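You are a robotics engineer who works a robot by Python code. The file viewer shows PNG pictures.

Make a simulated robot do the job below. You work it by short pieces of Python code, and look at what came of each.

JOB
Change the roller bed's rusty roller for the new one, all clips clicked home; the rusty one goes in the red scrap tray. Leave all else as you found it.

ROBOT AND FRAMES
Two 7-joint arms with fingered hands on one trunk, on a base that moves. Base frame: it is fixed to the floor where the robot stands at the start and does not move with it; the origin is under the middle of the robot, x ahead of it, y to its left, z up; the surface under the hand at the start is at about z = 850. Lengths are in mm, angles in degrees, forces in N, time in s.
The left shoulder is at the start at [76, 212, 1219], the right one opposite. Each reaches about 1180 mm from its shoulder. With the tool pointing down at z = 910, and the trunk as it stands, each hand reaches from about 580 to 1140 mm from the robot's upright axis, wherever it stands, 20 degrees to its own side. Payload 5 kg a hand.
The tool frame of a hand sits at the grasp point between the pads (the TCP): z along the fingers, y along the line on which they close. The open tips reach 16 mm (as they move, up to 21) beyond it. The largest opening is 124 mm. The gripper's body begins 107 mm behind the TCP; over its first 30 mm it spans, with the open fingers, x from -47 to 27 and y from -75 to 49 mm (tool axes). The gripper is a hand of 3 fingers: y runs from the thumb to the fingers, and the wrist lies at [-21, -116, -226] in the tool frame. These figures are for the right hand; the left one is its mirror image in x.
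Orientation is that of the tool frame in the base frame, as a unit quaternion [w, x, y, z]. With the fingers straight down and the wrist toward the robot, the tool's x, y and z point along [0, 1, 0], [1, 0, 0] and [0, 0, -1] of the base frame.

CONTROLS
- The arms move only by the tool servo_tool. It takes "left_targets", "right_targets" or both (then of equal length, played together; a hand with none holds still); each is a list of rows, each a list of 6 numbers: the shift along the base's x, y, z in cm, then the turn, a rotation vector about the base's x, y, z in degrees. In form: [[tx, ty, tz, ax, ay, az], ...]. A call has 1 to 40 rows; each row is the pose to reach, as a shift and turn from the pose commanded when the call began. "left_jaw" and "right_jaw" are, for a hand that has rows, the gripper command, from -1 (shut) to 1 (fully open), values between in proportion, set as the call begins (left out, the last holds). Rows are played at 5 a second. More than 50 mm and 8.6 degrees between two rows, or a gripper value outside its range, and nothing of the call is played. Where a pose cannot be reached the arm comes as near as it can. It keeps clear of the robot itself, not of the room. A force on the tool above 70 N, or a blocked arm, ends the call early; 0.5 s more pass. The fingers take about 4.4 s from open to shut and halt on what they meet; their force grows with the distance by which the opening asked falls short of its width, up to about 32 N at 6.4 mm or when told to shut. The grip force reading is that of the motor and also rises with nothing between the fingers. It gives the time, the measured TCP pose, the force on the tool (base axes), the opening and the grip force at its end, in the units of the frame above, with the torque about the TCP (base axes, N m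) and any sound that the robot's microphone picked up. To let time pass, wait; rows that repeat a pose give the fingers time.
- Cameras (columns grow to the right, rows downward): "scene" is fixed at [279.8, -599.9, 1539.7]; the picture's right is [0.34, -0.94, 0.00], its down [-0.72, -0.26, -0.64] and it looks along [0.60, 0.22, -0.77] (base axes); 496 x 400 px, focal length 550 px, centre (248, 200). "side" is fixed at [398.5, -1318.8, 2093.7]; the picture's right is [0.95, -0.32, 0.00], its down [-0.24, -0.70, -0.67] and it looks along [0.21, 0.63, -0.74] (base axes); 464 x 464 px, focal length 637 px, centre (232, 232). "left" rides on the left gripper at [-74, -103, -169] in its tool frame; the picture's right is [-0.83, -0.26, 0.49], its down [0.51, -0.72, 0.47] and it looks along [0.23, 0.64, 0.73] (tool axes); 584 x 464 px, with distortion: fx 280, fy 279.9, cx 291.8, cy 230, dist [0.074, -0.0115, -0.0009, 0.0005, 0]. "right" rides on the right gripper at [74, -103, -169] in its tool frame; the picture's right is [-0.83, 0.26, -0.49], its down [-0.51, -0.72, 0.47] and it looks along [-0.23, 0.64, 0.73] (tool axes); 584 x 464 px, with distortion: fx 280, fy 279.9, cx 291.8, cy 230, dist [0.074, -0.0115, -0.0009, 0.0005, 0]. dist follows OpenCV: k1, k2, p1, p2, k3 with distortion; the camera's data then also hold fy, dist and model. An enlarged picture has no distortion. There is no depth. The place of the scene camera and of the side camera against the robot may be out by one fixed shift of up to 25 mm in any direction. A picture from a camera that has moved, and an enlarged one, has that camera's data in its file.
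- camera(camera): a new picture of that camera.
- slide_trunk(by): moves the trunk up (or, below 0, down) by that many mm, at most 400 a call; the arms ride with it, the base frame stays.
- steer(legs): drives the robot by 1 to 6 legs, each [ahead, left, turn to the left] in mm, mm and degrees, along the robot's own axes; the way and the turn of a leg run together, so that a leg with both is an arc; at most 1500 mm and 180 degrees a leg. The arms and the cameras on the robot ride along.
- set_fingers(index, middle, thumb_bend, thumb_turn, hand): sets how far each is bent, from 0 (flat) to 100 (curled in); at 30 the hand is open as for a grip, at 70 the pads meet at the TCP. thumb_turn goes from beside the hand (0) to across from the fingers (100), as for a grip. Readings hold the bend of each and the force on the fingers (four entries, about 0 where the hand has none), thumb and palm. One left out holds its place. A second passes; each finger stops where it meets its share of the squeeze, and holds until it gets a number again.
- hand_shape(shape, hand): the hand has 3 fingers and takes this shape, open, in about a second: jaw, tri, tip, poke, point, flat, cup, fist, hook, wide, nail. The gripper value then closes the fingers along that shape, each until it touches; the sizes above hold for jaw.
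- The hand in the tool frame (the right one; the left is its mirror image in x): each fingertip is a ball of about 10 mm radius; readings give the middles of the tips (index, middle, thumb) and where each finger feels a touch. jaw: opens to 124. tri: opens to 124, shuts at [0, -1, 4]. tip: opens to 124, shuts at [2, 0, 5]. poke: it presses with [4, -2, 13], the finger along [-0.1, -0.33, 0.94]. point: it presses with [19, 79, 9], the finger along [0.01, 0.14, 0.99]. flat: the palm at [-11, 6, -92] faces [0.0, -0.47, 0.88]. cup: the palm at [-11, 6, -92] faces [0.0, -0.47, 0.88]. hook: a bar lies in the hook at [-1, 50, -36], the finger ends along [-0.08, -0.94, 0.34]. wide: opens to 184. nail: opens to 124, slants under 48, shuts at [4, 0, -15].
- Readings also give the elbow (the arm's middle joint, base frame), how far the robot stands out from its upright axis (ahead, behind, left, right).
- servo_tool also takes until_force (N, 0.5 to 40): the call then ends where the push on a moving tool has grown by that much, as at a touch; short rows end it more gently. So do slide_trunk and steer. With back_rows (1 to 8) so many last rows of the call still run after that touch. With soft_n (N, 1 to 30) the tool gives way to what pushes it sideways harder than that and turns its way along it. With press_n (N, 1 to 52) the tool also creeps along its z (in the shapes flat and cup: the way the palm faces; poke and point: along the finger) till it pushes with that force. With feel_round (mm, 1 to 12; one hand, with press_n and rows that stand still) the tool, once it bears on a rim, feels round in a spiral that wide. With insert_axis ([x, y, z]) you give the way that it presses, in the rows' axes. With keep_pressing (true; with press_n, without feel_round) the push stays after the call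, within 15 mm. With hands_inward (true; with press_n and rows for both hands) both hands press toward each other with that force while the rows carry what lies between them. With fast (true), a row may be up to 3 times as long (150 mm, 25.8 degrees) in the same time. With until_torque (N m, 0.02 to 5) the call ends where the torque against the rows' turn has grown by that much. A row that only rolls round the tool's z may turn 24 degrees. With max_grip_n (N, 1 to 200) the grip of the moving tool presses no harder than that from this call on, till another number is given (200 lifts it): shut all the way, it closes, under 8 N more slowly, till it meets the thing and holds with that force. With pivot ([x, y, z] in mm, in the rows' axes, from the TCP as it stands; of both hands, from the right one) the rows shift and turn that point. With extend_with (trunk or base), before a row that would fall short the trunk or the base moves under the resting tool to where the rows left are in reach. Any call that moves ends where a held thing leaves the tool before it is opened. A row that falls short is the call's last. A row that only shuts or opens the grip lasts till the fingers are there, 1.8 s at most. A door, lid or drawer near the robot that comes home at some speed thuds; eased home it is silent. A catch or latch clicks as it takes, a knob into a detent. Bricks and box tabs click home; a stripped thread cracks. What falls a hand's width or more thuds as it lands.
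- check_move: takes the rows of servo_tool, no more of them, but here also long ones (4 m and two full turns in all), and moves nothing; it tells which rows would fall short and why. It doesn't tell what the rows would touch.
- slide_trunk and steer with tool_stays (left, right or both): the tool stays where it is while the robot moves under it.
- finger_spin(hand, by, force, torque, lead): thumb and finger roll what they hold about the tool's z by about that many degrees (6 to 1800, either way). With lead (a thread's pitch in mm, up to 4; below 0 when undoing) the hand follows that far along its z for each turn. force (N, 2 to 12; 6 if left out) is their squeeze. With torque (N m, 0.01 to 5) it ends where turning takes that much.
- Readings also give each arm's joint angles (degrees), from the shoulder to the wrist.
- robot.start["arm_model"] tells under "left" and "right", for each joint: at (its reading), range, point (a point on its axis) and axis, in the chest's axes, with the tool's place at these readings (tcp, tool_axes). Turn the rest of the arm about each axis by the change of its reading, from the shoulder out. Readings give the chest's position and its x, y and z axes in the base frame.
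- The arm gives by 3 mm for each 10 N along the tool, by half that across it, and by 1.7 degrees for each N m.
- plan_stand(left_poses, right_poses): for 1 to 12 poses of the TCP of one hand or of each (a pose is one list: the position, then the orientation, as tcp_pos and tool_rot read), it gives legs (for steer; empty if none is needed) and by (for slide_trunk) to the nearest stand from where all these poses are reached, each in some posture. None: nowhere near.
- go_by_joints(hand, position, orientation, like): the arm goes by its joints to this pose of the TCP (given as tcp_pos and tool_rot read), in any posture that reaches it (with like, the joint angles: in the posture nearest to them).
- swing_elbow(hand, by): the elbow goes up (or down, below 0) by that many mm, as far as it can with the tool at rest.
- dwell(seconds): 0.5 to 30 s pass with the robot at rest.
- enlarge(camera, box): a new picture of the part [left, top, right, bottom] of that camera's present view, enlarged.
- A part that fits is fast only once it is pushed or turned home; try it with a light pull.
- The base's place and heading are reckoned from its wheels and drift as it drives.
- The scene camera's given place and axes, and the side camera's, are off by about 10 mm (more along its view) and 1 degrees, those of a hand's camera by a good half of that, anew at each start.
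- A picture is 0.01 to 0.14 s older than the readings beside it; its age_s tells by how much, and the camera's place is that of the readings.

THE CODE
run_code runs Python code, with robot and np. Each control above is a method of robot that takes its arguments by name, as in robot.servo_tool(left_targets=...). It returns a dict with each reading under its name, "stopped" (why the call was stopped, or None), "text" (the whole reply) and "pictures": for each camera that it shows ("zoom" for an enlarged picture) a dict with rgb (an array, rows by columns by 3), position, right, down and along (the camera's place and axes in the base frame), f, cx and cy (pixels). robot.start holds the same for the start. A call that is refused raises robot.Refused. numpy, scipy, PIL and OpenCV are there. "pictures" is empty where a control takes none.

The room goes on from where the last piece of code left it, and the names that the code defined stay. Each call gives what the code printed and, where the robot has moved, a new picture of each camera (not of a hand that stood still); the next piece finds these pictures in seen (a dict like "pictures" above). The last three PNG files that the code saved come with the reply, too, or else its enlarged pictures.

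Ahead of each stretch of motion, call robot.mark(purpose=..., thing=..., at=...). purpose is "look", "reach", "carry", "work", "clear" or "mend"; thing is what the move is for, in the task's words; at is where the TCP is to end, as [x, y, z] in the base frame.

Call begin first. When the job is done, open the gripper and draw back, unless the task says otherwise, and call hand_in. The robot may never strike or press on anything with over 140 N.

Request:
begin()

```text
The code runs in /workdir/runs/start0.
t: 0.0
left_tcp_pos: [808.5, -159.3, 1088.0]
left_tool_rot: [-0.001, 0.708, 0.707, 0.0]
left_force: [-0.5, 0.8, 0.4]
left_torque: [-0.02, 0.01, 0.02]
left_gripper_width: 123.8
left_finger_force: 0.0
left_shape: jaw
left_bend: [30.0, 30.0, 30.0, 97.0]
left_finger forces: [0.0, 0.1, 0.0, 0.0, 0.0, 0.0]
left_fingertips: [[-9.4, 71.4, 3.7], [16.1, 71.2, 5.3], [0.2, -72.4, 1.8]]
left_joint angles: [124.9, 12.5, -86.6, 87.5, 60.0, -85.4, 75.4]
left_elbow: [547.5, 280.8, 1274.1]
right_tcp_pos: [474.1, -506.1, 1030.7]
right_tool_rot: [0.0, 0.707, 0.707, 0.001]
right_force: [-0.5, -0.5, 0.1]
right_torque: [0.0, -0.02, -0.01]
right_gripper_width: 123.7
right_finger_force: 0.0
right_shape: jaw
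right_bend: [30.0, 30.0, 30.0, 97.0]
right_finger forces: [0.0, 0.0, 0.0, 0.0, 0.0, 0.0]
right_fingertips: [[9.2, 71.2, 4.7], [-15.6, 70.9, 5.0], [-0.1, -71.9, 1.7]]
right_joint angles: [33.0, 144.7, -41.2, 134.3, 31.1, -1.1, 96.8]
right_elbow: [73.3, -506.2, 1596.2]
trunk travel left (down, up): [-414.0, 150.0]
robot x, y, heading: [-1.6, -2.5, -0.1]
stands out: [904.0, 266.0, 353.0, 613.0]
chest position: [58.2, -1.0, 1227.7]
chest axes: [[0.8768, 0.0, -0.4808], [0.0, 1.0, 0.0], [0.4808, 0.0, 0.8768]]
at 0 s; pictures: scene, right, left, side
```

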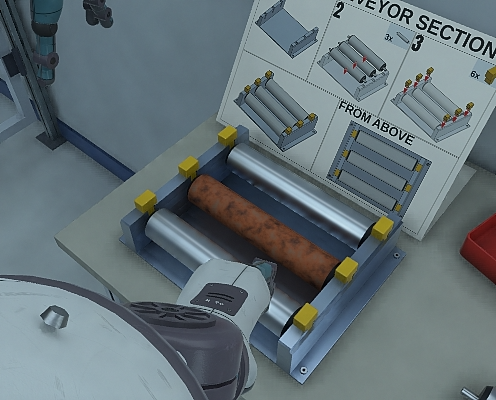

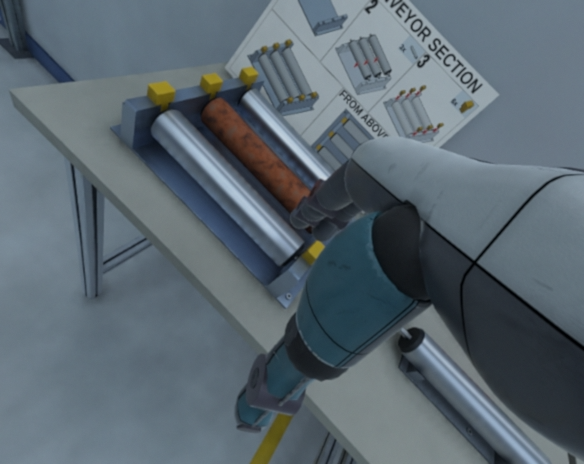

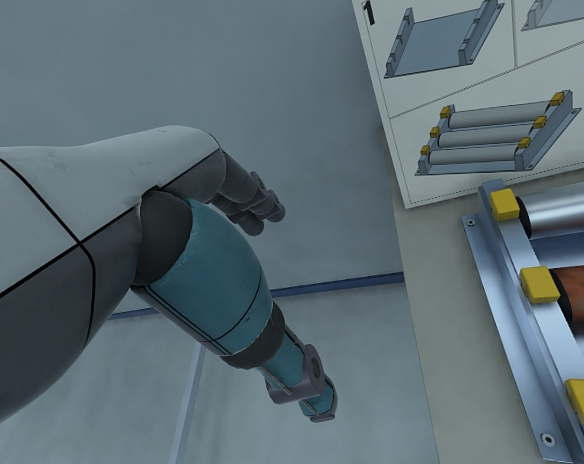

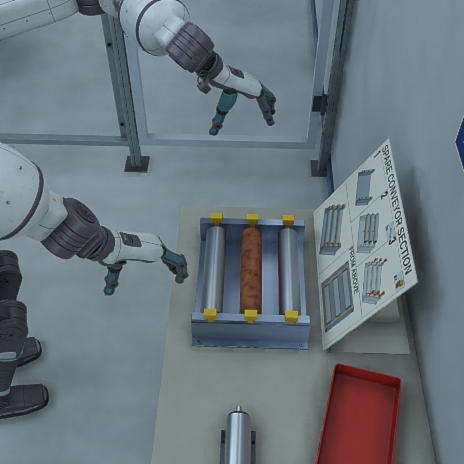

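```python
from PIL import Image
import json
def sv(p,name):
    Image.fromarray(np.asarray(p['rgb']).astype(np.uint8)).save(name)
print(robot.start.keys())
for k,v in robot.start['pictures'].items():
    print(k,{a:b for a,b in v.items() if a!='rgb'}, v['rgb'].shape)
r=robot.enlarge(camera='scene',box=[220,0,496,240]); z1=r['pictures']['zoom']; print({a:b for a,b in z1.items() if a!='rgb'}, z1['rgb'].shape); sv(z1,'a.png')
r=robot.enlarge(camera='side',box=[175,195,335,355]); z2=r['pictures']['zoom']; sv(z2,'b.png')
r=robot.enlarge(camera='scene',box=[260,200,420,390]); z3=r['pictures']['zoom']; sv(z3,'c.png')
print(json.dumps(robot.start['arm_model'])[:3000])
```

```text
dict_keys(['stopped', 'text', 't', 'left_tcp_pos', 'left_tool_rot', 'left_force', 'left_torque', 'left_gripper_width', 'left_finger_force', 'left_shape', 'left_bend', 'left_finger forces', 'left_fingertips', 'left_joint angles', 'left_elbow', 'right_tcp_pos', 'right_tool_rot', 'right_force', 'right_torque', 'right_gripper_width', 'right_finger_force', 'right_shape', 'right_bend', 'right_finger forces', 'right_fingertips', 'right_joint angles', 'right_elbow', 'trunk travel left (down, up)', 'robot x, y, heading', 'stands out', 'chest position', 'chest axes', 'pictures', 'arm_model'])
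scene {'position': array([ 279.8, -599.9, 1539.7]), 'right': array([ 0.3398, -0.9405,  0.    ]), 'down': array([-0.7235, -0.2614, -0.6389]), 'along': array([ 0.6009,  0.2171, -0.7693]), 'f': 549.5, 'cx': 248.0, 'cy': 200.0, 'age_s': 0.107} (400, 496, 3)
right {'position': array([ 371.8, -430.8, 1198.7]), 'right': array([ 0.2617, -0.8306,  0.4915]), 'down': array([-0.7215, -0.5066, -0.472 ]), 'along': array([ 0.641 , -0.2312, -0.7319]), 'f': 280.0, 'cx': 291.8, 'cy': 230.0, 'fy': 279.9, 'dist': array([ 0.074 , -0.0115, -0.0009,  0.0005,  0.    ]), 'model': 'radial', 'age_s': 0.109} (464, 584, 3)
left {'position': array([ 704.3, -232.8, 1257.1]), 'right': array([-0.2614, -0.8294, -0.4937]), 'down': array([-0.722 ,  0.5075, -0.4704]), 'along': array([ 0.6407,  0.2335, -0.7315]), 'f': 280.0, 'cx': 291.8, 'cy': 230.0, 'fy': 279.9, 'dist': array([ 0.074 , -0.0115, -0.0009,  0.0005,  0.    ]), 'model': 'radial', 'age_s': 0.108} (464, 584, 3)
side {'position': array([  398.5, -1318.8,  2093.7]), 'right': array([ 0.9486, -0.3164,  0.    ]), 'down': array([-0.2352, -0.705 , -0.6691]), 'along': array([ 0.2117,  0.6347, -0.7432]), 'f': 637.4, 'cx': 232.0, 'cy': 232.0, 'age_s': 0.11} (464, 464, 3)
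{'position': array([ 279.8, -599.9, 1539.7]), 'right': array([ 0.3398, -0.9405,  0.    ]), 'down': array([-0.7235, -0.2614, -0.6389]), 'along': array([ 0.6009,  0.2171, -0.7693]), 'f': 915.8, 'cx': 82.7, 'cy': 333.3, 'age_s': 0.107} (400, 496, 3)
{"left": {"at": [124.85, 12.46, -86.55, 87.54, 60.01, -85.39, 75.39], "range": [[-66.0, 170.0], [-23.0, 147.0], [-147.0, 147.0], [2.0, 144.0], [-164.0, 164.0], [-115.0, 115.0], [-172.0, 172.0]], "point": [[20.0, 127.9, 0.0], [20.0, 211.7, 0.0], [135.0, 242.7, 80.1], [408.4, 280.0, 273.1], [461.9, 152.9, 320.6], [515.0, -136.7, 379.5], [565.1, -136.7, 356.9]], "axis": [[0.0, -1.0, 0.0], [-0.5715, 0.0, 0.8206], [-0.8013, -0.2158, -0.558], [0.5811, -0.0587, -0.8117], [-0.1767, 0.9645, -0.1962], [-0.3977, -0.2523, -0.8821], [-0.9116, 0.0, 0.411]], "slides": [false, false, false, false, false, false, false], "tcp": [724.9, -158.1, 237.5], "tool_axes": [[-0.0001, 1.0, -0.0001], [0.8769, 0.0001, 0.4807], [0.4807, -0.0001, -0.8769]]}, "right": {"at": [33.0, 144.67, -41.18, 134.26, 31.09, -1.09, 96.83], "range": [[-66.0, 170.0], [-23.0, 147.0], [-147.0, 147.0], [2.0, 144.0], [-164.0, 164.0], [-115.0, 115.0], [-172.0, 172.0]], "point": [[20.0, -128.0, 0.0], [20.0, -211.7, 0.0], [-43.8, -294.7, 98.2], [-162.5, -507.7, 330.6], [-24.2, -533.4, 292.1], [249.3, -527.7, 168.2], [299.4, -527.7, 145.6]], "axis": [[0.0, -1.0, 0.0], [-0.8386, 0.0, -0.5447], [-0.4444, -0.5783, 0.6842], [0.3151, 0.614, 0.7237], [0.9107, 0.0189, -0.4126], [0.4077, 0.1183, 0.9054], [0.9118, 0.0, -0.4106]], "slides": [false, false, false, false, false, false, false], "tcp": [459.3, -506.3, 26.2], "tool_axes": [[0.0003, 1.0, 0.0005], [0.8767, -0.0005, 0.4811], [0.4811, 0.0003, -0.8767]]}}
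at 0 s; pictures: a.png, b.png, c.png
```

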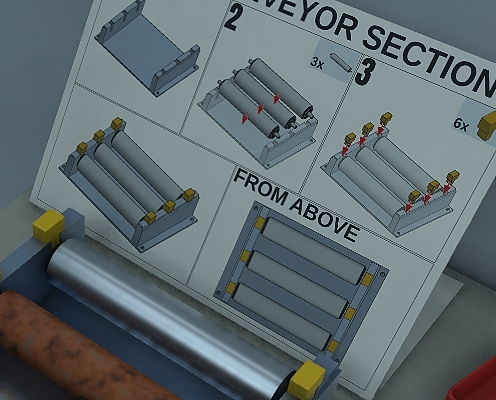

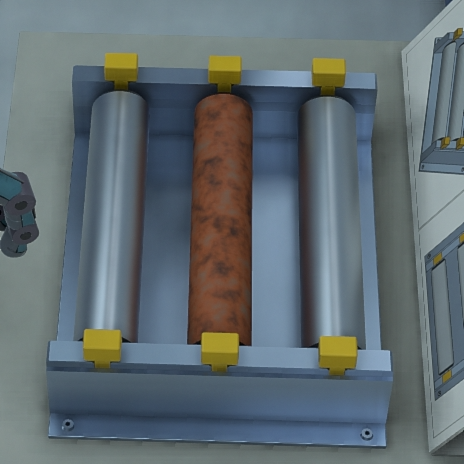

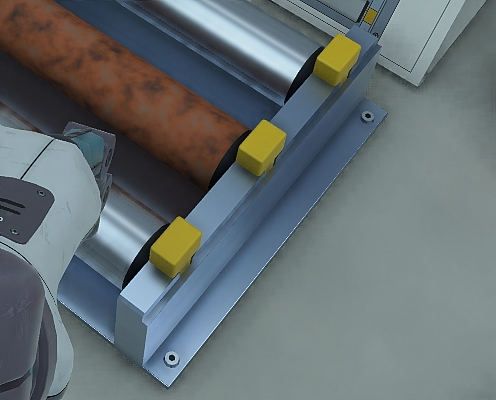

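```python
def zoom(cam,box,name=None,up=2):
    r=robot.enlarge(camera=cam,box=box); z=r['pictures']['zoom']
    if name:
        im=Image.fromarray(np.asarray(z['rgb']).astype(np.uint8))
        im=im.resize((im.width*up,im.height*up),Image.LANCZOS); im.save(name)
    return z
za=zoom('scene',[385,30,496,150],'a.png')
zb=zoom('scene',[240,0,400,110],'b.png')
zc=zoom('left',[460,170,584,320],'c.png')
```

```text
at 0 s; pictures: a.png, b.png, c.png
```

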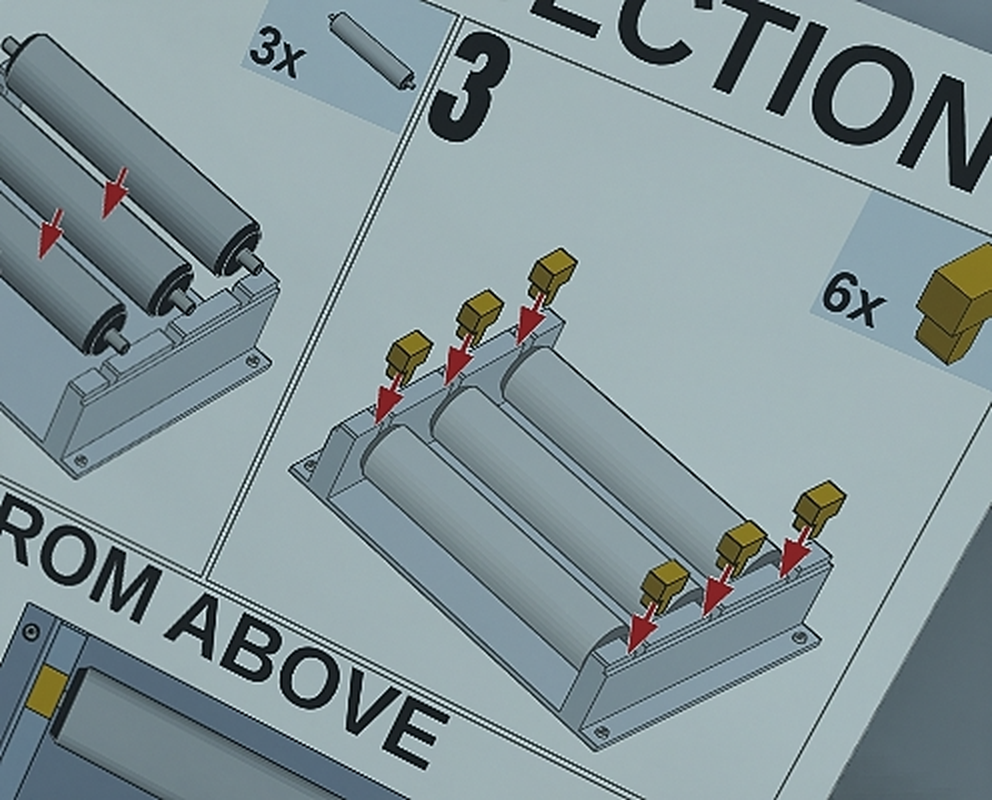

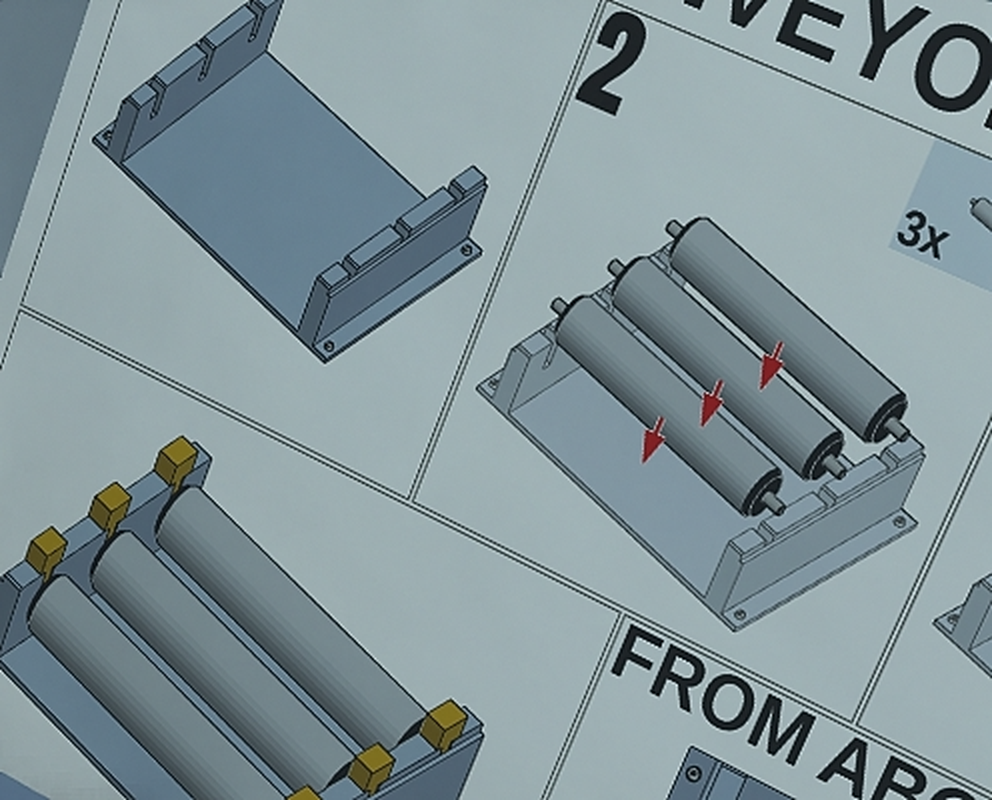

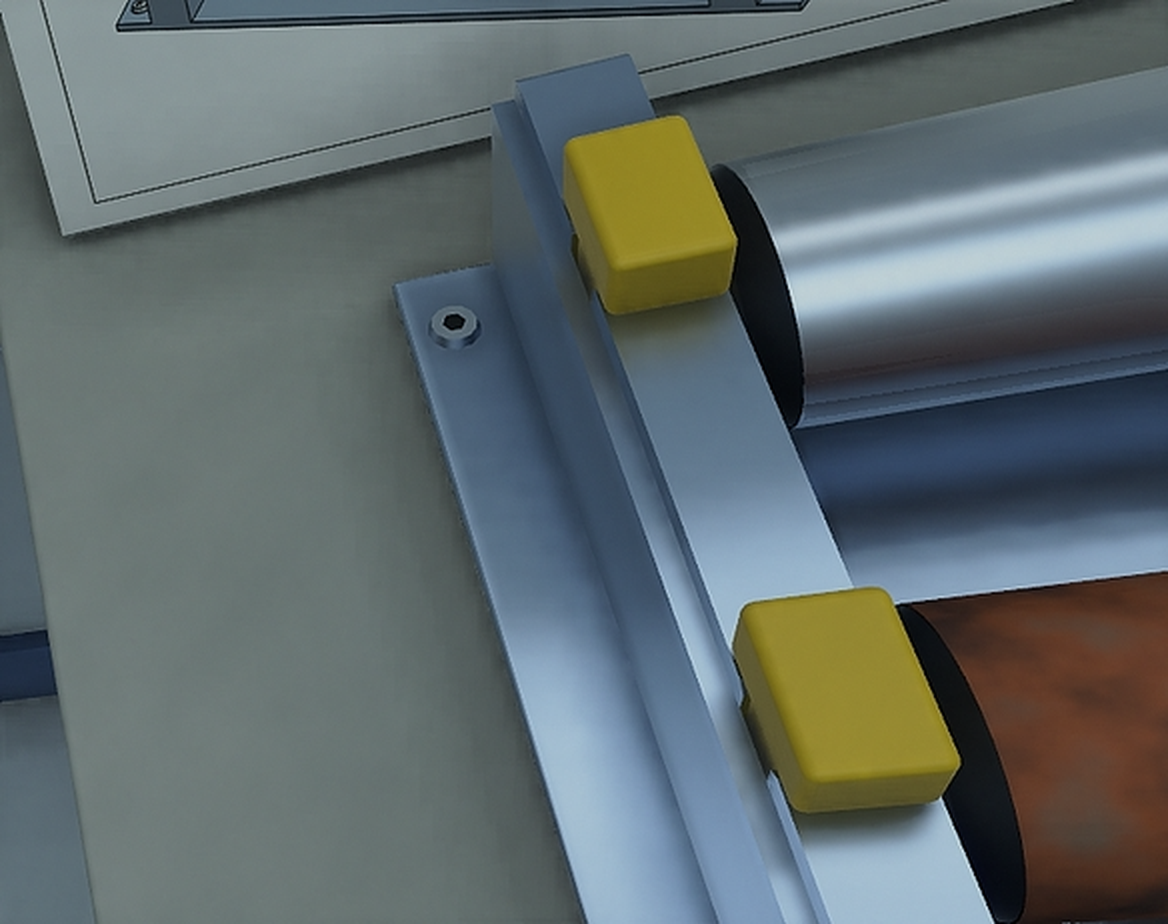

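```python
za=zoom('side',[130,330,464,464],'a.png')
zb=zoom('side',[340,215,420,315],'b.png')
zc=zoom('right',[100,40,340,320],'c.png')
```

```text
at 0 s; pictures: a.png, b.png, c.png
```

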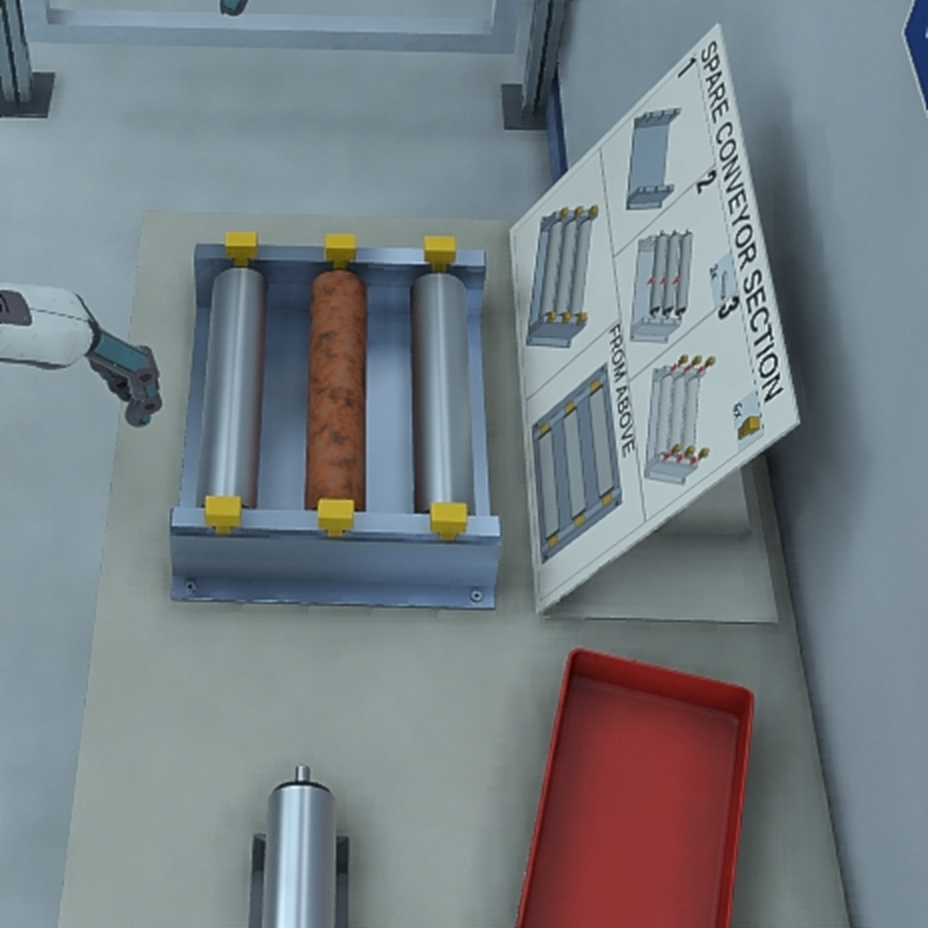

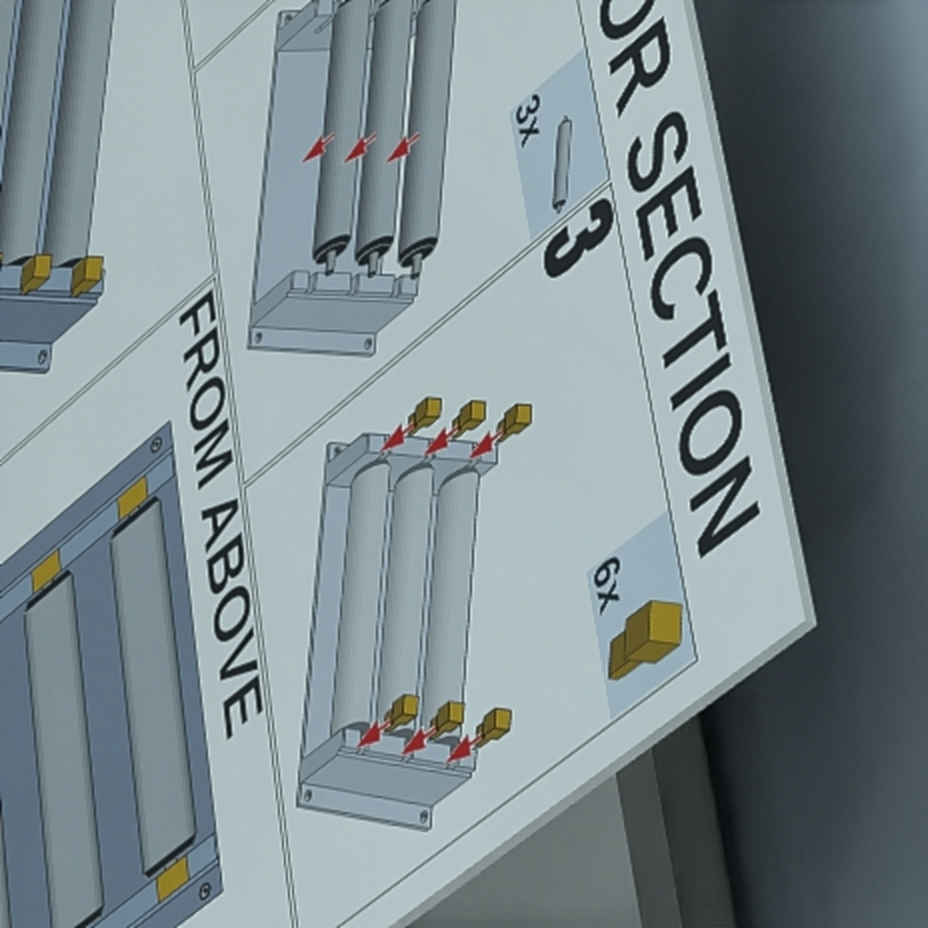

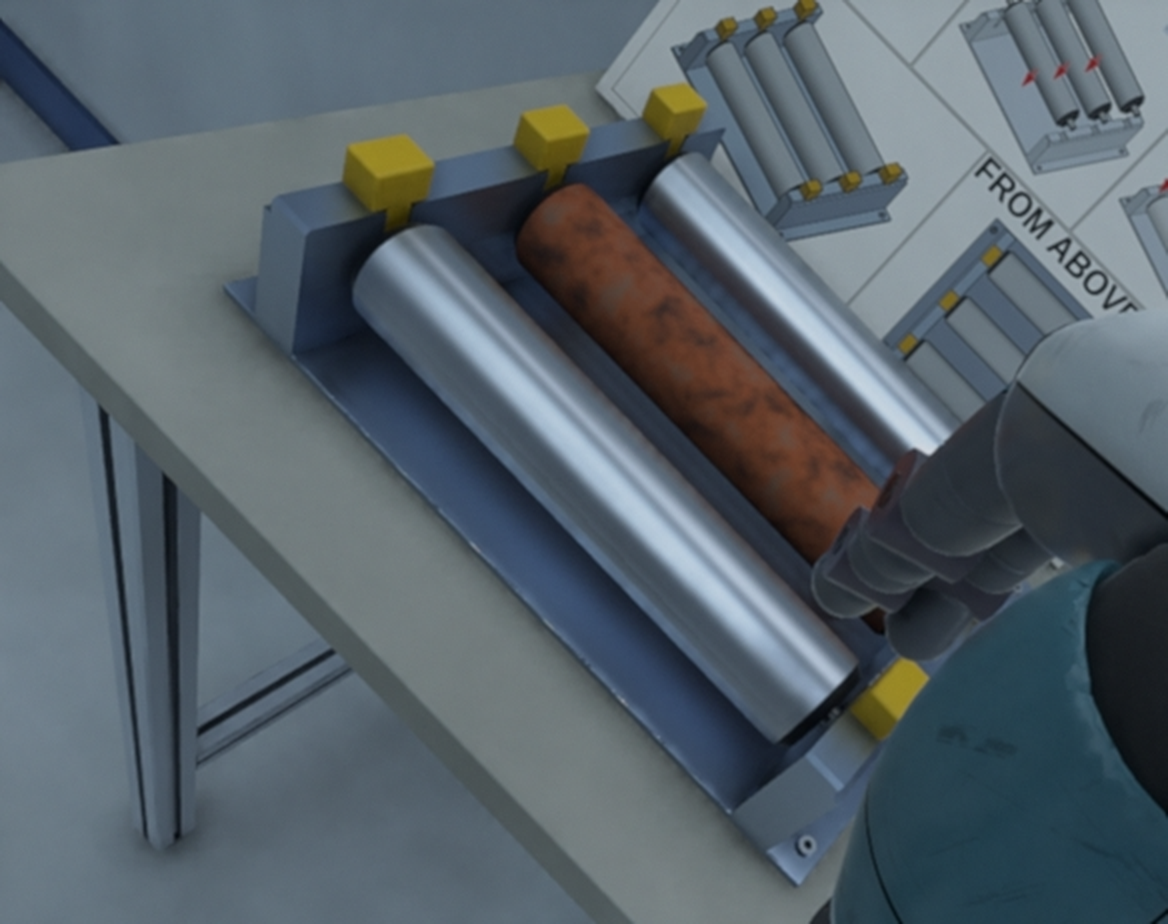

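```python
import cv2
from scipy.spatial.transform import Rotation as Rot
def ray(p,u,v):
    if 'dist' in p and p.get('dist') is not None and np.any(np.array(p['dist'])!=0):
        K=np.array([[p['f'],0,p['cx']],[0,p.get('fy',p['f']),p['cy']],[0,0,1]])
        x,y=cv2.undistortPoints(np.array([[[u,v]]],float),K,np.array(p['dist'],float))[0,0]
    else:
        x=(u-p['cx'])/p['f']; y=(v-p['cy'])/p.get('fy',p['f'])
    d=np.array(p['right'])*x+np.array(p['down'])*y+np.array(p['along'])
    return np.array(p['position'],float),d/np.linalg.norm(d)
def onz(p,u,v,z):
    o,d=ray(p,u,v); return o+d*(z-o[2])/d[2]
def proj(p,X):
    X=np.atleast_2d(np.array(X,float))-np.array(p['position'])
    c=np.stack([X@np.array(p['right']),X@np.array(p['down']),X@np.array(p['along'])],1)
    if 'dist' in p and p.get('dist') is not None and np.any(np.array(p['dist'])!=0):
        K=np.array([[p['f'],0,p['cx']],[0,p.get('fy',p['f']),p['cy']],[0,0,1]])
        return cv2.projectPoints(c,np.zeros(3),np.zeros(3),K,np.array(p['dist'],float))[0][:,0]
    return np.stack([p['cx']+p['f']*c[:,0]/c[:,2],p['cy']+p.get('fy',p['f'])*c[:,1]/c[:,2]],1)
def tri(rays):
    A=np.zeros((3,3));b=np.zeros(3)
    for o,d in rays:
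        M=np.eye(3)-np.outer(d,d);A+=M;b+=M@o
    X=np.linalg.solve(A,b)
    return X,[np.linalg.norm((np.eye(3)-np.outer(d,d))@(X-o)) for o,d in rays]
np.set_printoptions(precision=2,suppress=True,linewidth=160)
Z={}
Z['left1']=zoom('left',[460,170,584,320])
Z['right1']=zc
Z['sc1']=zoom('scene',[105,115,255,265],'a.png')
Z['sc2']=zoom('scene',[260,200,420,390],'b.png')
Z['side1']=zoom('side',[180,205,325,355],'c.png')
for k,z in Z.items(): print(k,{a:b for a,b in z.items() if a!='rgb'})
```

```text
left1 {'position': array([ 704.3, -232.8, 1257.1]), 'right': array([-0.26, -0.83, -0.49]), 'down': array([-0.72,  0.51, -0.47]), 'along': array([ 0.64,  0.23, -0.73]), 'f': 887.4, 'cx': -324.7, 'cy': 184.6, 'age_s': 0.108}
right1 {'position': array([ 371.8, -430.8, 1198.7]), 'right': array([ 0.26, -0.83,  0.49]), 'down': array([-0.72, -0.51, -0.47]), 'along': array([ 0.64, -0.23, -0.73]), 'f': 473.6, 'cx': 408.6, 'cy': 311.0, 'age_s': 0.109}
sc1 {'position': array([ 279.8, -599.9, 1539.7]), 'right': array([ 0.34, -0.94,  0.  ]), 'down': array([-0.72, -0.26, -0.64]), 'along': array([ 0.6 ,  0.22, -0.77]), 'f': 1465.3, 'cx': 429.3, 'cy': 226.7, 'age_s': 0.107}
sc2 {'position': array([ 279.8, -599.9, 1539.7]), 'right': array([ 0.34, -0.94,  0.  ]), 'down': array([-0.72, -0.26, -0.64]), 'along': array([ 0.6 ,  0.22, -0.77]), 'f': 1156.8, 'cx': 54.3, 'cy': 0.0, 'age_s': 0.107}
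side1 {'position': array([  398.5, -1318.8,  2093.7]), 'right': array([ 0.95, -0.32,  0.  ]), 'down': array([-0.24, -0.7 , -0.67]), 'along': array([ 0.21,  0.63, -0.74]), 'f': 1971.7, 'cx': 168.6, 'cy': 83.5, 'age_s': 0.11}
at 0 s; pictures: a.png, b.png, c.png
```

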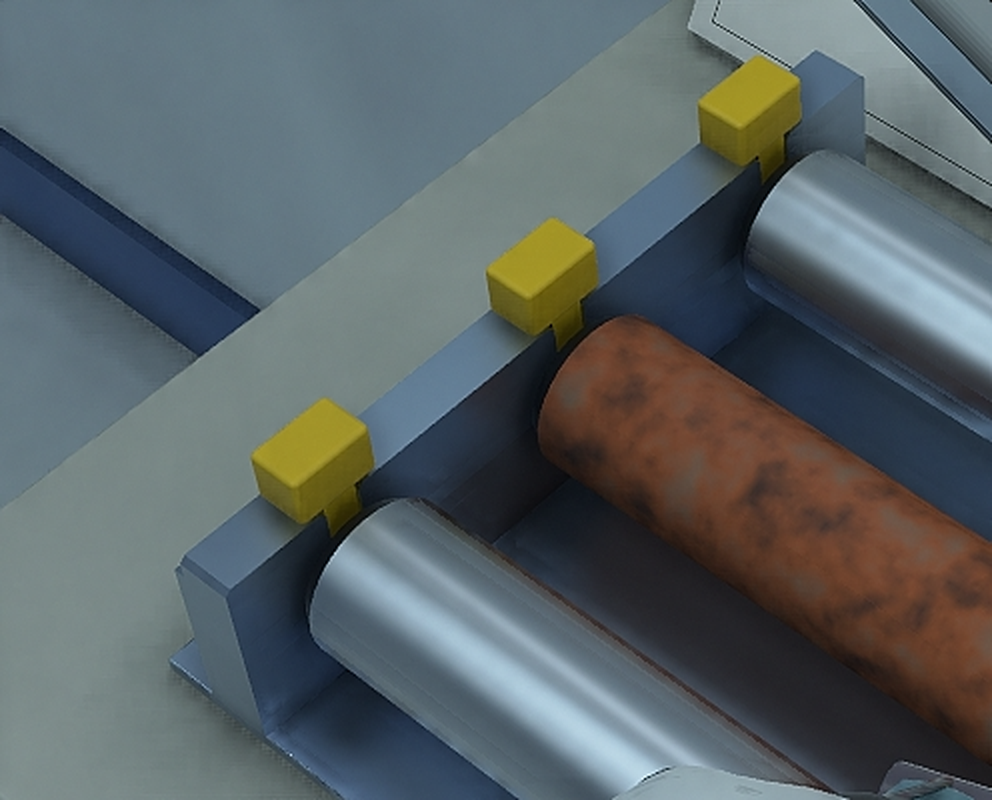

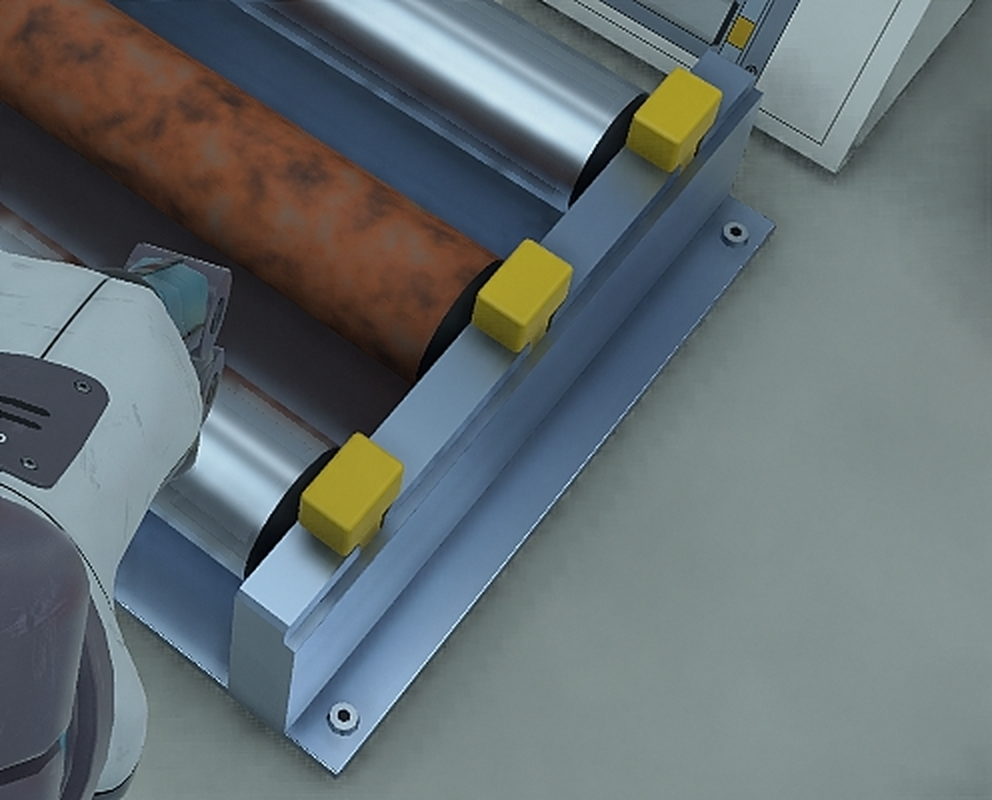

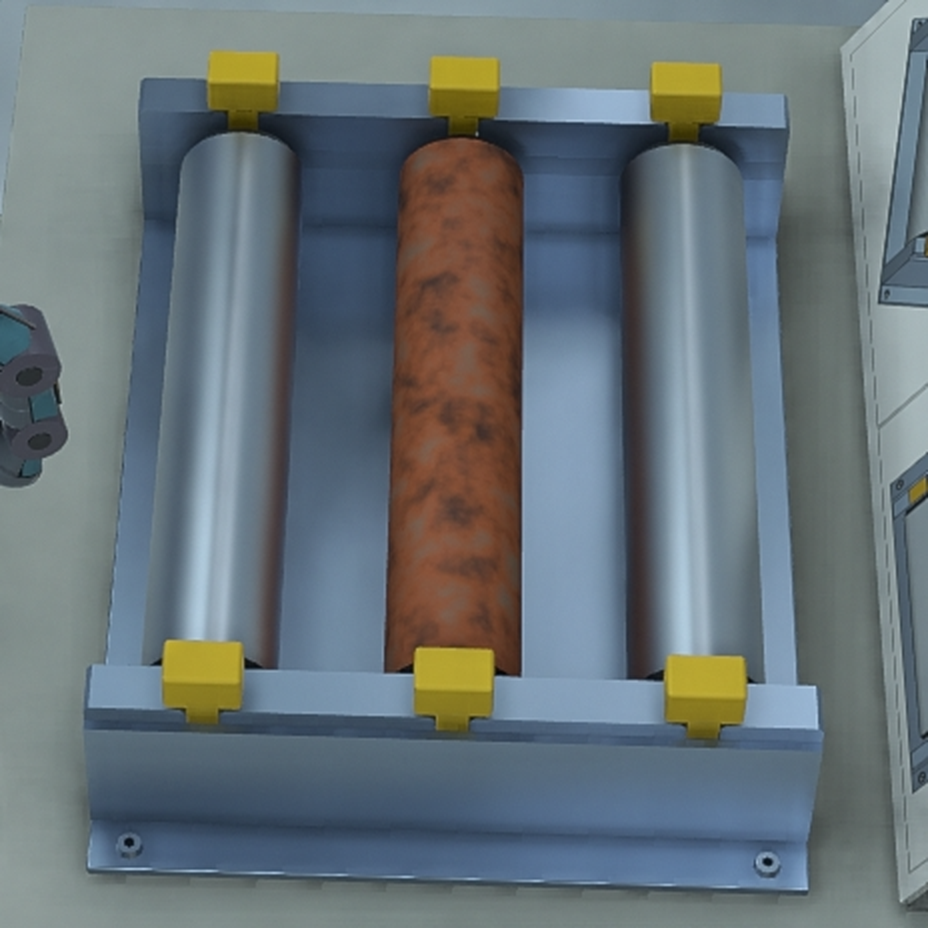

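```python
from scipy.optimize import least_squares
def q2R(q): return Rot.from_quat([q[1],q[2],q[3],q[0]]).as_matrix()
def R2q(R):
    q=Rot.from_matrix(R).as_quat(); return [q[3],q[0],q[1],q[2]]
obs=[]
def add(k,cam,d,s=2):
    for n,uv in d.items(): obs.append((k,cam,n,np.array(uv,float)/s))
add('sc1','scene',{('c',-1,1):(311,444),('c',0,1):(541,259.5),('c',1,1):(749.5,92),('p',-1,1):(169,660)})
add('sc2','scene',{('c',-1,-1):(352,481.5),('c',0,-1):(525,282),('c',1,-1):(677.5,106),('b',-1,-1):(344,716),('b',1,-1):(735,232),('p',-1,-1):(337,773),('p',1,-1):(775,226)})
add('side1','side',{('c',-1,1):(243,68),('c',0,1):(464.5,73),('c',1,1):(686,78),('c',-1,-1):(203,661),('c',0,-1):(454,669),('c',1,-1):(706,676.5),('b',-1,-1):(129,843),('b',1,-1):(767,862),('p',-1,-1):(87,870),('p',1,-1):(808,890)})
add('left1','left',{('c',1,1):(650,191),('c',0,1):(848,682),('b',1,1):(454,322),('p',1,1):(394,285)})
add('right1','right',{('c',-1,1):(390,155),('c',0,1):(554,122),('c',1,1):(678,98),('b',-1,-1):(806,846),('p',-1,1):(224,286),('p',-1,-1):(797,883)})
cams=['scene','side','left','right']
def corr(p,c):
    # c: shift (cam axes) and rotvec deg (cam axes)
    R=np.stack([p['right'],p['down'],p['along']],1)
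    R2=R@Rot.from_rotvec(np.radians(c[3:6])).as_matrix()
    q=dict(p); q['position']=np.array(p['position'])+R@c[:3]; q['right'],q['down'],q['along']=R2.T
    return q
def bedpt(m,u,v,z):
    a=np.radians(m[2]); return np.array([m[0]+u*np.cos(a)-v*np.sin(a),m[1]+u*np.sin(a)+v*np.cos(a),z])
def mp(m,n):
    t,i,j=n
    if t=='c': return bedpt(m,i*m[3],j*m[4],m[5])
    if t=='b': return bedpt(m,i*m[6],j*m[7],m[8])
    if t=='p': return bedpt(m,i*m[9],j*m[10],m[11])
sig={'scene':[15,15,20,1,1,1],'side':[15,15,20,1,1,1],'left':[4,4,4,.5,.5,.5],'right':[4,4,4,.5,.5,.5]}
def res(x):
    m=x[:12];r=[]
    C={c:x[12+6*i:18+6*i] for i,c in enumerate(cams)}
    for k,cam,n,uv in obs:
        r+=list((proj(corr(Z[k],C[cam]),mp(m,n))[0]-uv)/0.7)
    for c in cams: r+=list(C[c]/sig[c])
    return np.array(r)
x0=np.r_[[730,-500,-20,90,150,950,120,180,858,130,190,853],np.zeros(24)]
s=least_squares(res,x0); print(s.x[:12]); print(s.x[12:].reshape(4,6)); print(s.cost, np.abs(s.fun).max())
print(np.sqrt(np.diag(np.linalg.inv(s.jac.T@s.jac)))[:12])
M=s.x[:12]; CC={c:s.x[12+6*i:18+6*i] for i,c in enumerate(cams)}
for j in (1,-1): print(mp(M,('c',0,j)))
```

```text
[ 726.68 -457.42  -20.58   87.58  141.24  940.74  114.6   165.65  860.05  128.86  174.08  856.08]
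[[ 1.49  2.65 -2.09 -0.28 -0.17  0.31]
 [-9.25  4.7   9.78 -0.53  0.11  0.13]
 [-2.76  4.23  2.33 -0.37  0.3  -0.25]
 [ 6.03  0.02  0.07 -0.09  0.03  0.6 ]]
10.986272399409499 1.507899660900765
[3.53 3.38 0.31 0.94 1.49 4.48 1.24 1.78 5.15 1.38 1.86 5.18]
[ 776.33 -325.2   940.74]
[ 677.03 -589.64  940.74]
at 0 s; pictures: none, as the robot has not moved
```

```python
def tobed(X,m=None):
    m=M if m is None else m
    a=np.radians(m[2]); d=np.array(X)[:2]-m[:2]
    return np.array([d[0]*np.cos(a)+d[1]*np.sin(a),-d[0]*np.sin(a)+d[1]*np.cos(a),X[2]])
def cz(k,cam): return corr(Z[k],CC[cam])
for k,cam,pts in [('sc1','scene',[(485,271),(553,217),(597,247),(528,303)]),('sc2','scene',[(475,296),(528,238),(574,267),(522,327)]),('left1','left',[(738,603),(887,585),(962,765),(809,783)]),('side1','side',[(415,647),(494,650),(494,690),(414,688)])]:
    print(k,[tobed(onz(cz(k,cam),u/2,v/2,M[5])) for u,v in pts])
def T(*a):
    X,e=tri([ray(cz(k,cam),u/2,v/2) for k,cam,u,v in a]); return X,tobed(X),np.array(e)
print('wall top near R inner',T(('sc2','scene',241,590),('side1','side',89,665)))
print('wall top near R outer',T(('sc2','scene',290,625),('side1','side',85,707)))
print('wall top far R outer',T(('sc2','scene',756,76),('side1','side',819,728)))
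print('wall top far L inner',T(('sc1','scene',864,78),('side1','side',789,127),('left1','left',629,54)))
print('wall top far L outer',T(('sc1','scene',816,50),('side1','side',785,95),('left1','left',516,81)))
print('outer step R far',T(('sc2','scene',762,93),('side1','side',823,740)))
Z['side2']=zoom('side',[200,385,280,464],'a.png')
Z['right2']=zoom('right',[380,310,584,464],'b.png')
Z['sc3']=zoom('scene',[400,200,496,400],'c.png')
```

```text
sc1 [array([-13.46, 149.96, 940.74]), array([ 13.8 , 150.  , 940.74]), array([ 13.34, 132.36, 940.74]), array([-14.38, 132.29, 940.74])]
sc2 [array([ -13.71, -132.59,  940.74]), array([  14.16, -133.13,  940.74]), array([  14.36, -149.79,  940.74]), array([ -13.65, -149.56,  940.74])]
left1 [array([ 13.82, 150.28, 940.74]), array([ 13.65, 132.51, 940.74]), array([-13.27, 132.76, 940.74]), array([-13.84, 150.01, 940.74])]
side1 [array([ -13.65, -132.57,  940.74]), array([  13.92, -132.89,  940.74]), array([  14.06, -149.56,  940.74]), array([ -13.63, -149.69,  940.74])]
wall top near R inner (array([ 559.64, -537.29,  925.34]), array([-128.3 , -133.49,  925.34]), array([0.06, 0.06]))
wall top near R outer (array([ 553.69, -553.67,  925.6 ]), array([-128.11, -150.91,  925.6 ]), array([0.47, 0.47]))
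wall top far R outer (array([ 793.14, -643.5 ,  924.74]), array([ 127.64, -150.84,  924.74]), array([0.1, 0.1]))
wall top far L inner (array([ 893.91, -378.79,  922.6 ]), array([128.92, 132.4 , 922.6 ]), array([0.52, 0.71, 0.29]))
wall top far L outer (array([ 899.78, -361.6 ,  922.93]), array([128.37, 150.56, 922.93]), array([0.28, 0.29, 0.13]))
outer step R far (array([ 793.26, -646.32,  918.82]), array([ 128.74, -153.43,  918.82]), array([1.6, 1.6]))
at 0 s; pictures: a.png, b.png, c.png
```

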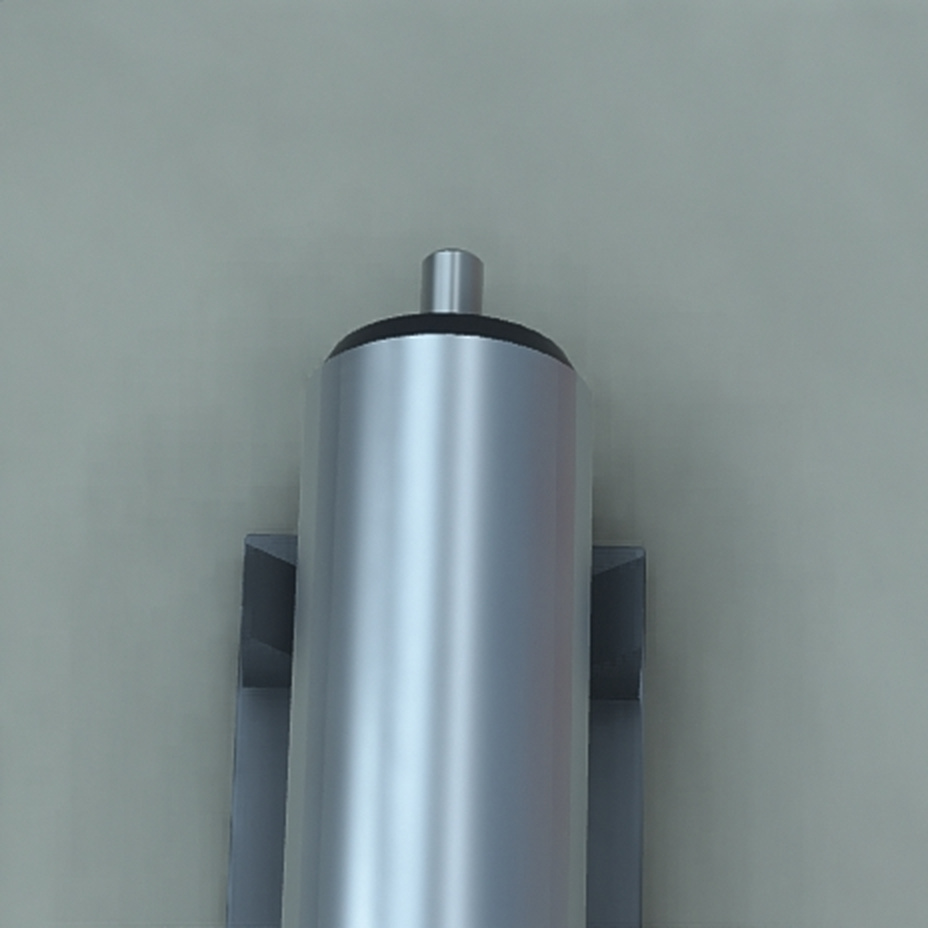

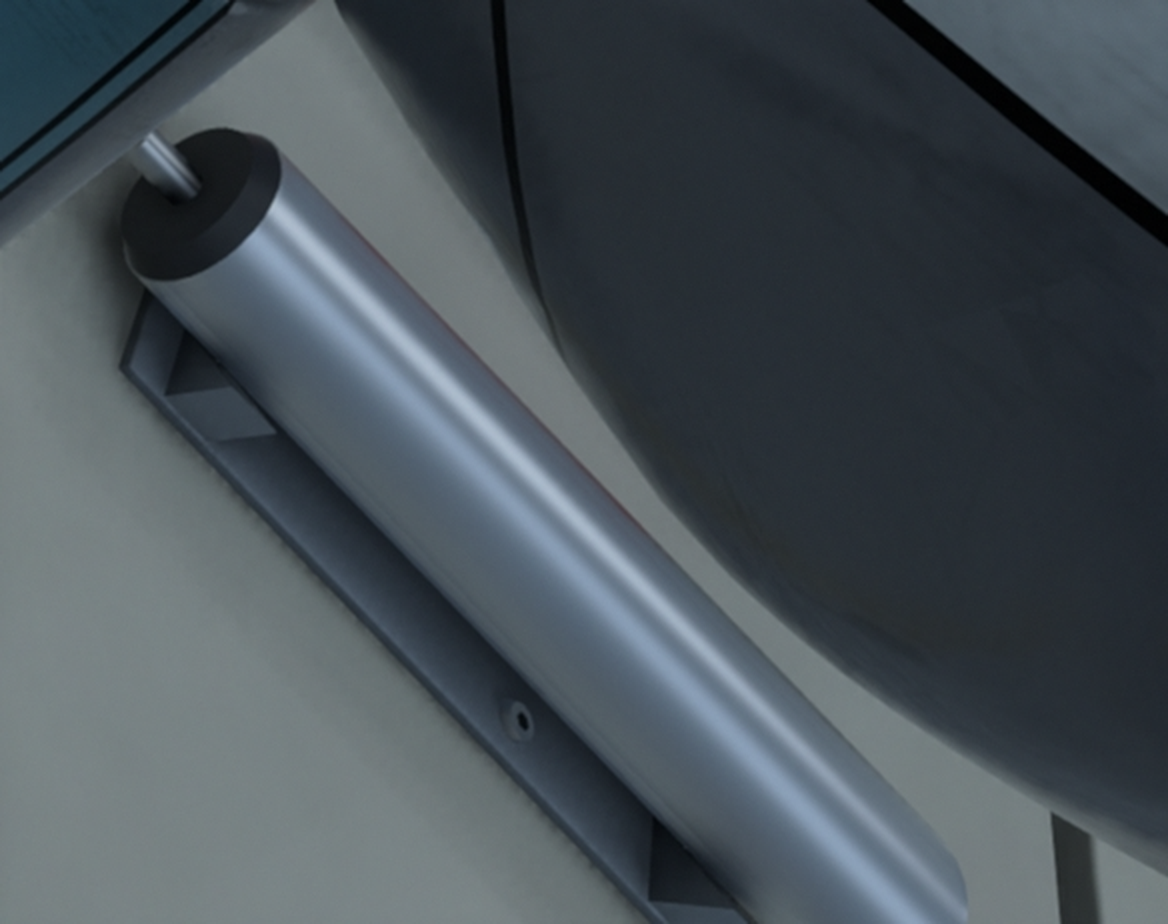

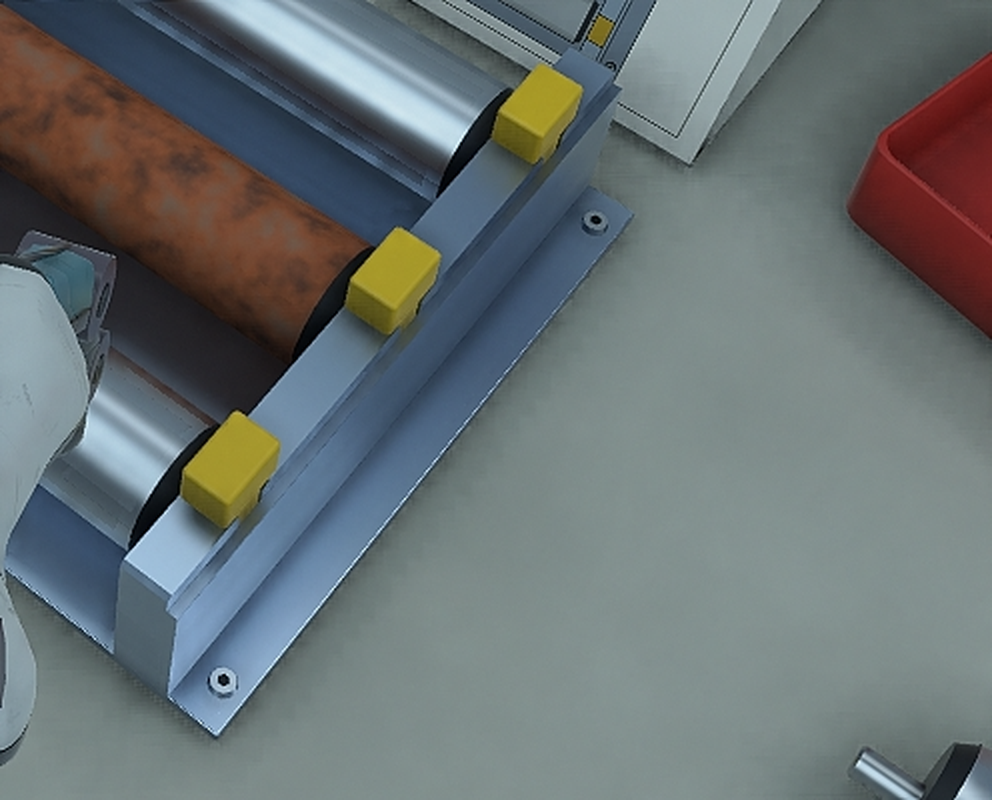

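```python
print('axle tip',T(('side2','side',453,262),('sc3','scene',860,763),('right2','right',143,148)))
print('axle root',T(('sc3','scene',925,800),('right2','right',187,189)))
# roller axis fit from silhouettes
def cylfit(sil,x0,r=None):
    # axis through (x, y0, z) with heading a (deg, direction of v), horizontal
    def f(x):
        P=np.array([x[0],x0[1],x[1]]);a=np.radians(x[2]);D=np.array([-np.sin(a),np.cos(a),0]);rr=x[3] if r is None else r
        o=[]
        for p,u,v in sil:
            O,d=ray(p,u,v);n=np.cross(d,D);n/=np.linalg.norm(n);o.append(abs((O-P)@n)-rr)
        return o
    s=least_squares(f,[x0[0],x0[2],x0[3],24]);return s.x,s.fun
sil=[(cz('side2','side'),u/2,v/2) for u,v in [(303,410),(283,920),(594,410),(588,920)]]+[(cz('right2','right'),u/2,v/2) for u,v in [(300,172),(940,835),(180,322),(735,900)]]
print('new',cylfit(sil,[520,-930,885,-20]))
sil=[(cz('side1','side'),u/2,v/2) for u,v in [(399,200),(386,650),(524,200),(521,650)]]+[(cz('sc1','scene'),u/2,v/2) for u,v in [(715,360),(990,541),(570,477),(985,760)]]+[(cz('sc2','scene'),u/2,v/2) for u,v in [(490,254),(410,378)]]
print('rusty',cylfit(sil,[726,-457.4,897,-20]))
S0=corr(robot.start['pictures']['side'],CC['side'])
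Z['side3']=zoom('side',[305,345,424,464],'a.png')
print('tray corner',T(('sc3','scene',884,135),('side3','side',245,150)))
for u,v in [(336,364),(402,378),(317,464),(393,464)]: print(onz(S0,u,v,895),tobed(onz(S0,u,v,895)))
print('table',[tobed(onz(S0,u,v,852)) for u,v in [(182,207),(151,464),(437,464),(409,354),(323,350)]])
```

```text
axle tip (array([ 590.39, -760.15,  883.97]), array([ -21.17, -331.32,  883.97]), array([1.75, 0.32, 1.97]))
axle root (array([ 587.15, -780.33,  879.74]), array([ -17.1 , -351.34,  879.74]), array([0.47, 0.47]))
new (array([528.31, 880.94, -20.52,  25.  ]), array([ 0.15, -0.06, -0.06,  0.13, -0.09,  0.  , -0.2 ,  0.12]))
rusty (array([727.02, 897.79, -20.53,  24.66]), array([ 0.11, -0.15,  0.31, -0.34,  0.69,  0.22,  0.92,  0.01, -0.88, -0.89]))
tray corner (array([ 814.87, -741.03,  900.78]), array([ 182.27, -234.5 ,  900.78]), array([1.72, 1.72]))
[ 814.84 -738.73  895.  ] [ 181.42 -232.36  895.  ]
[ 930.46 -812.17  895.  ] [ 315.49 -260.47  895.  ]
[ 691.41 -921.22  895.  ] [ 130.02 -446.6   895.  ]
[ 826.98 -966.89  895.  ] [ 273.  -441.7  895. ]
table [array([-187.63,  252.83,  852.  ]), array([-188.36, -440.59,  852.  ]), array([ 369.14, -421.48,  852.  ]), array([ 351.18, -177.05,  852.  ]), array([ 162.29, -173.4 ,  852.  ])]
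at 0 s; pictures: a.png
```

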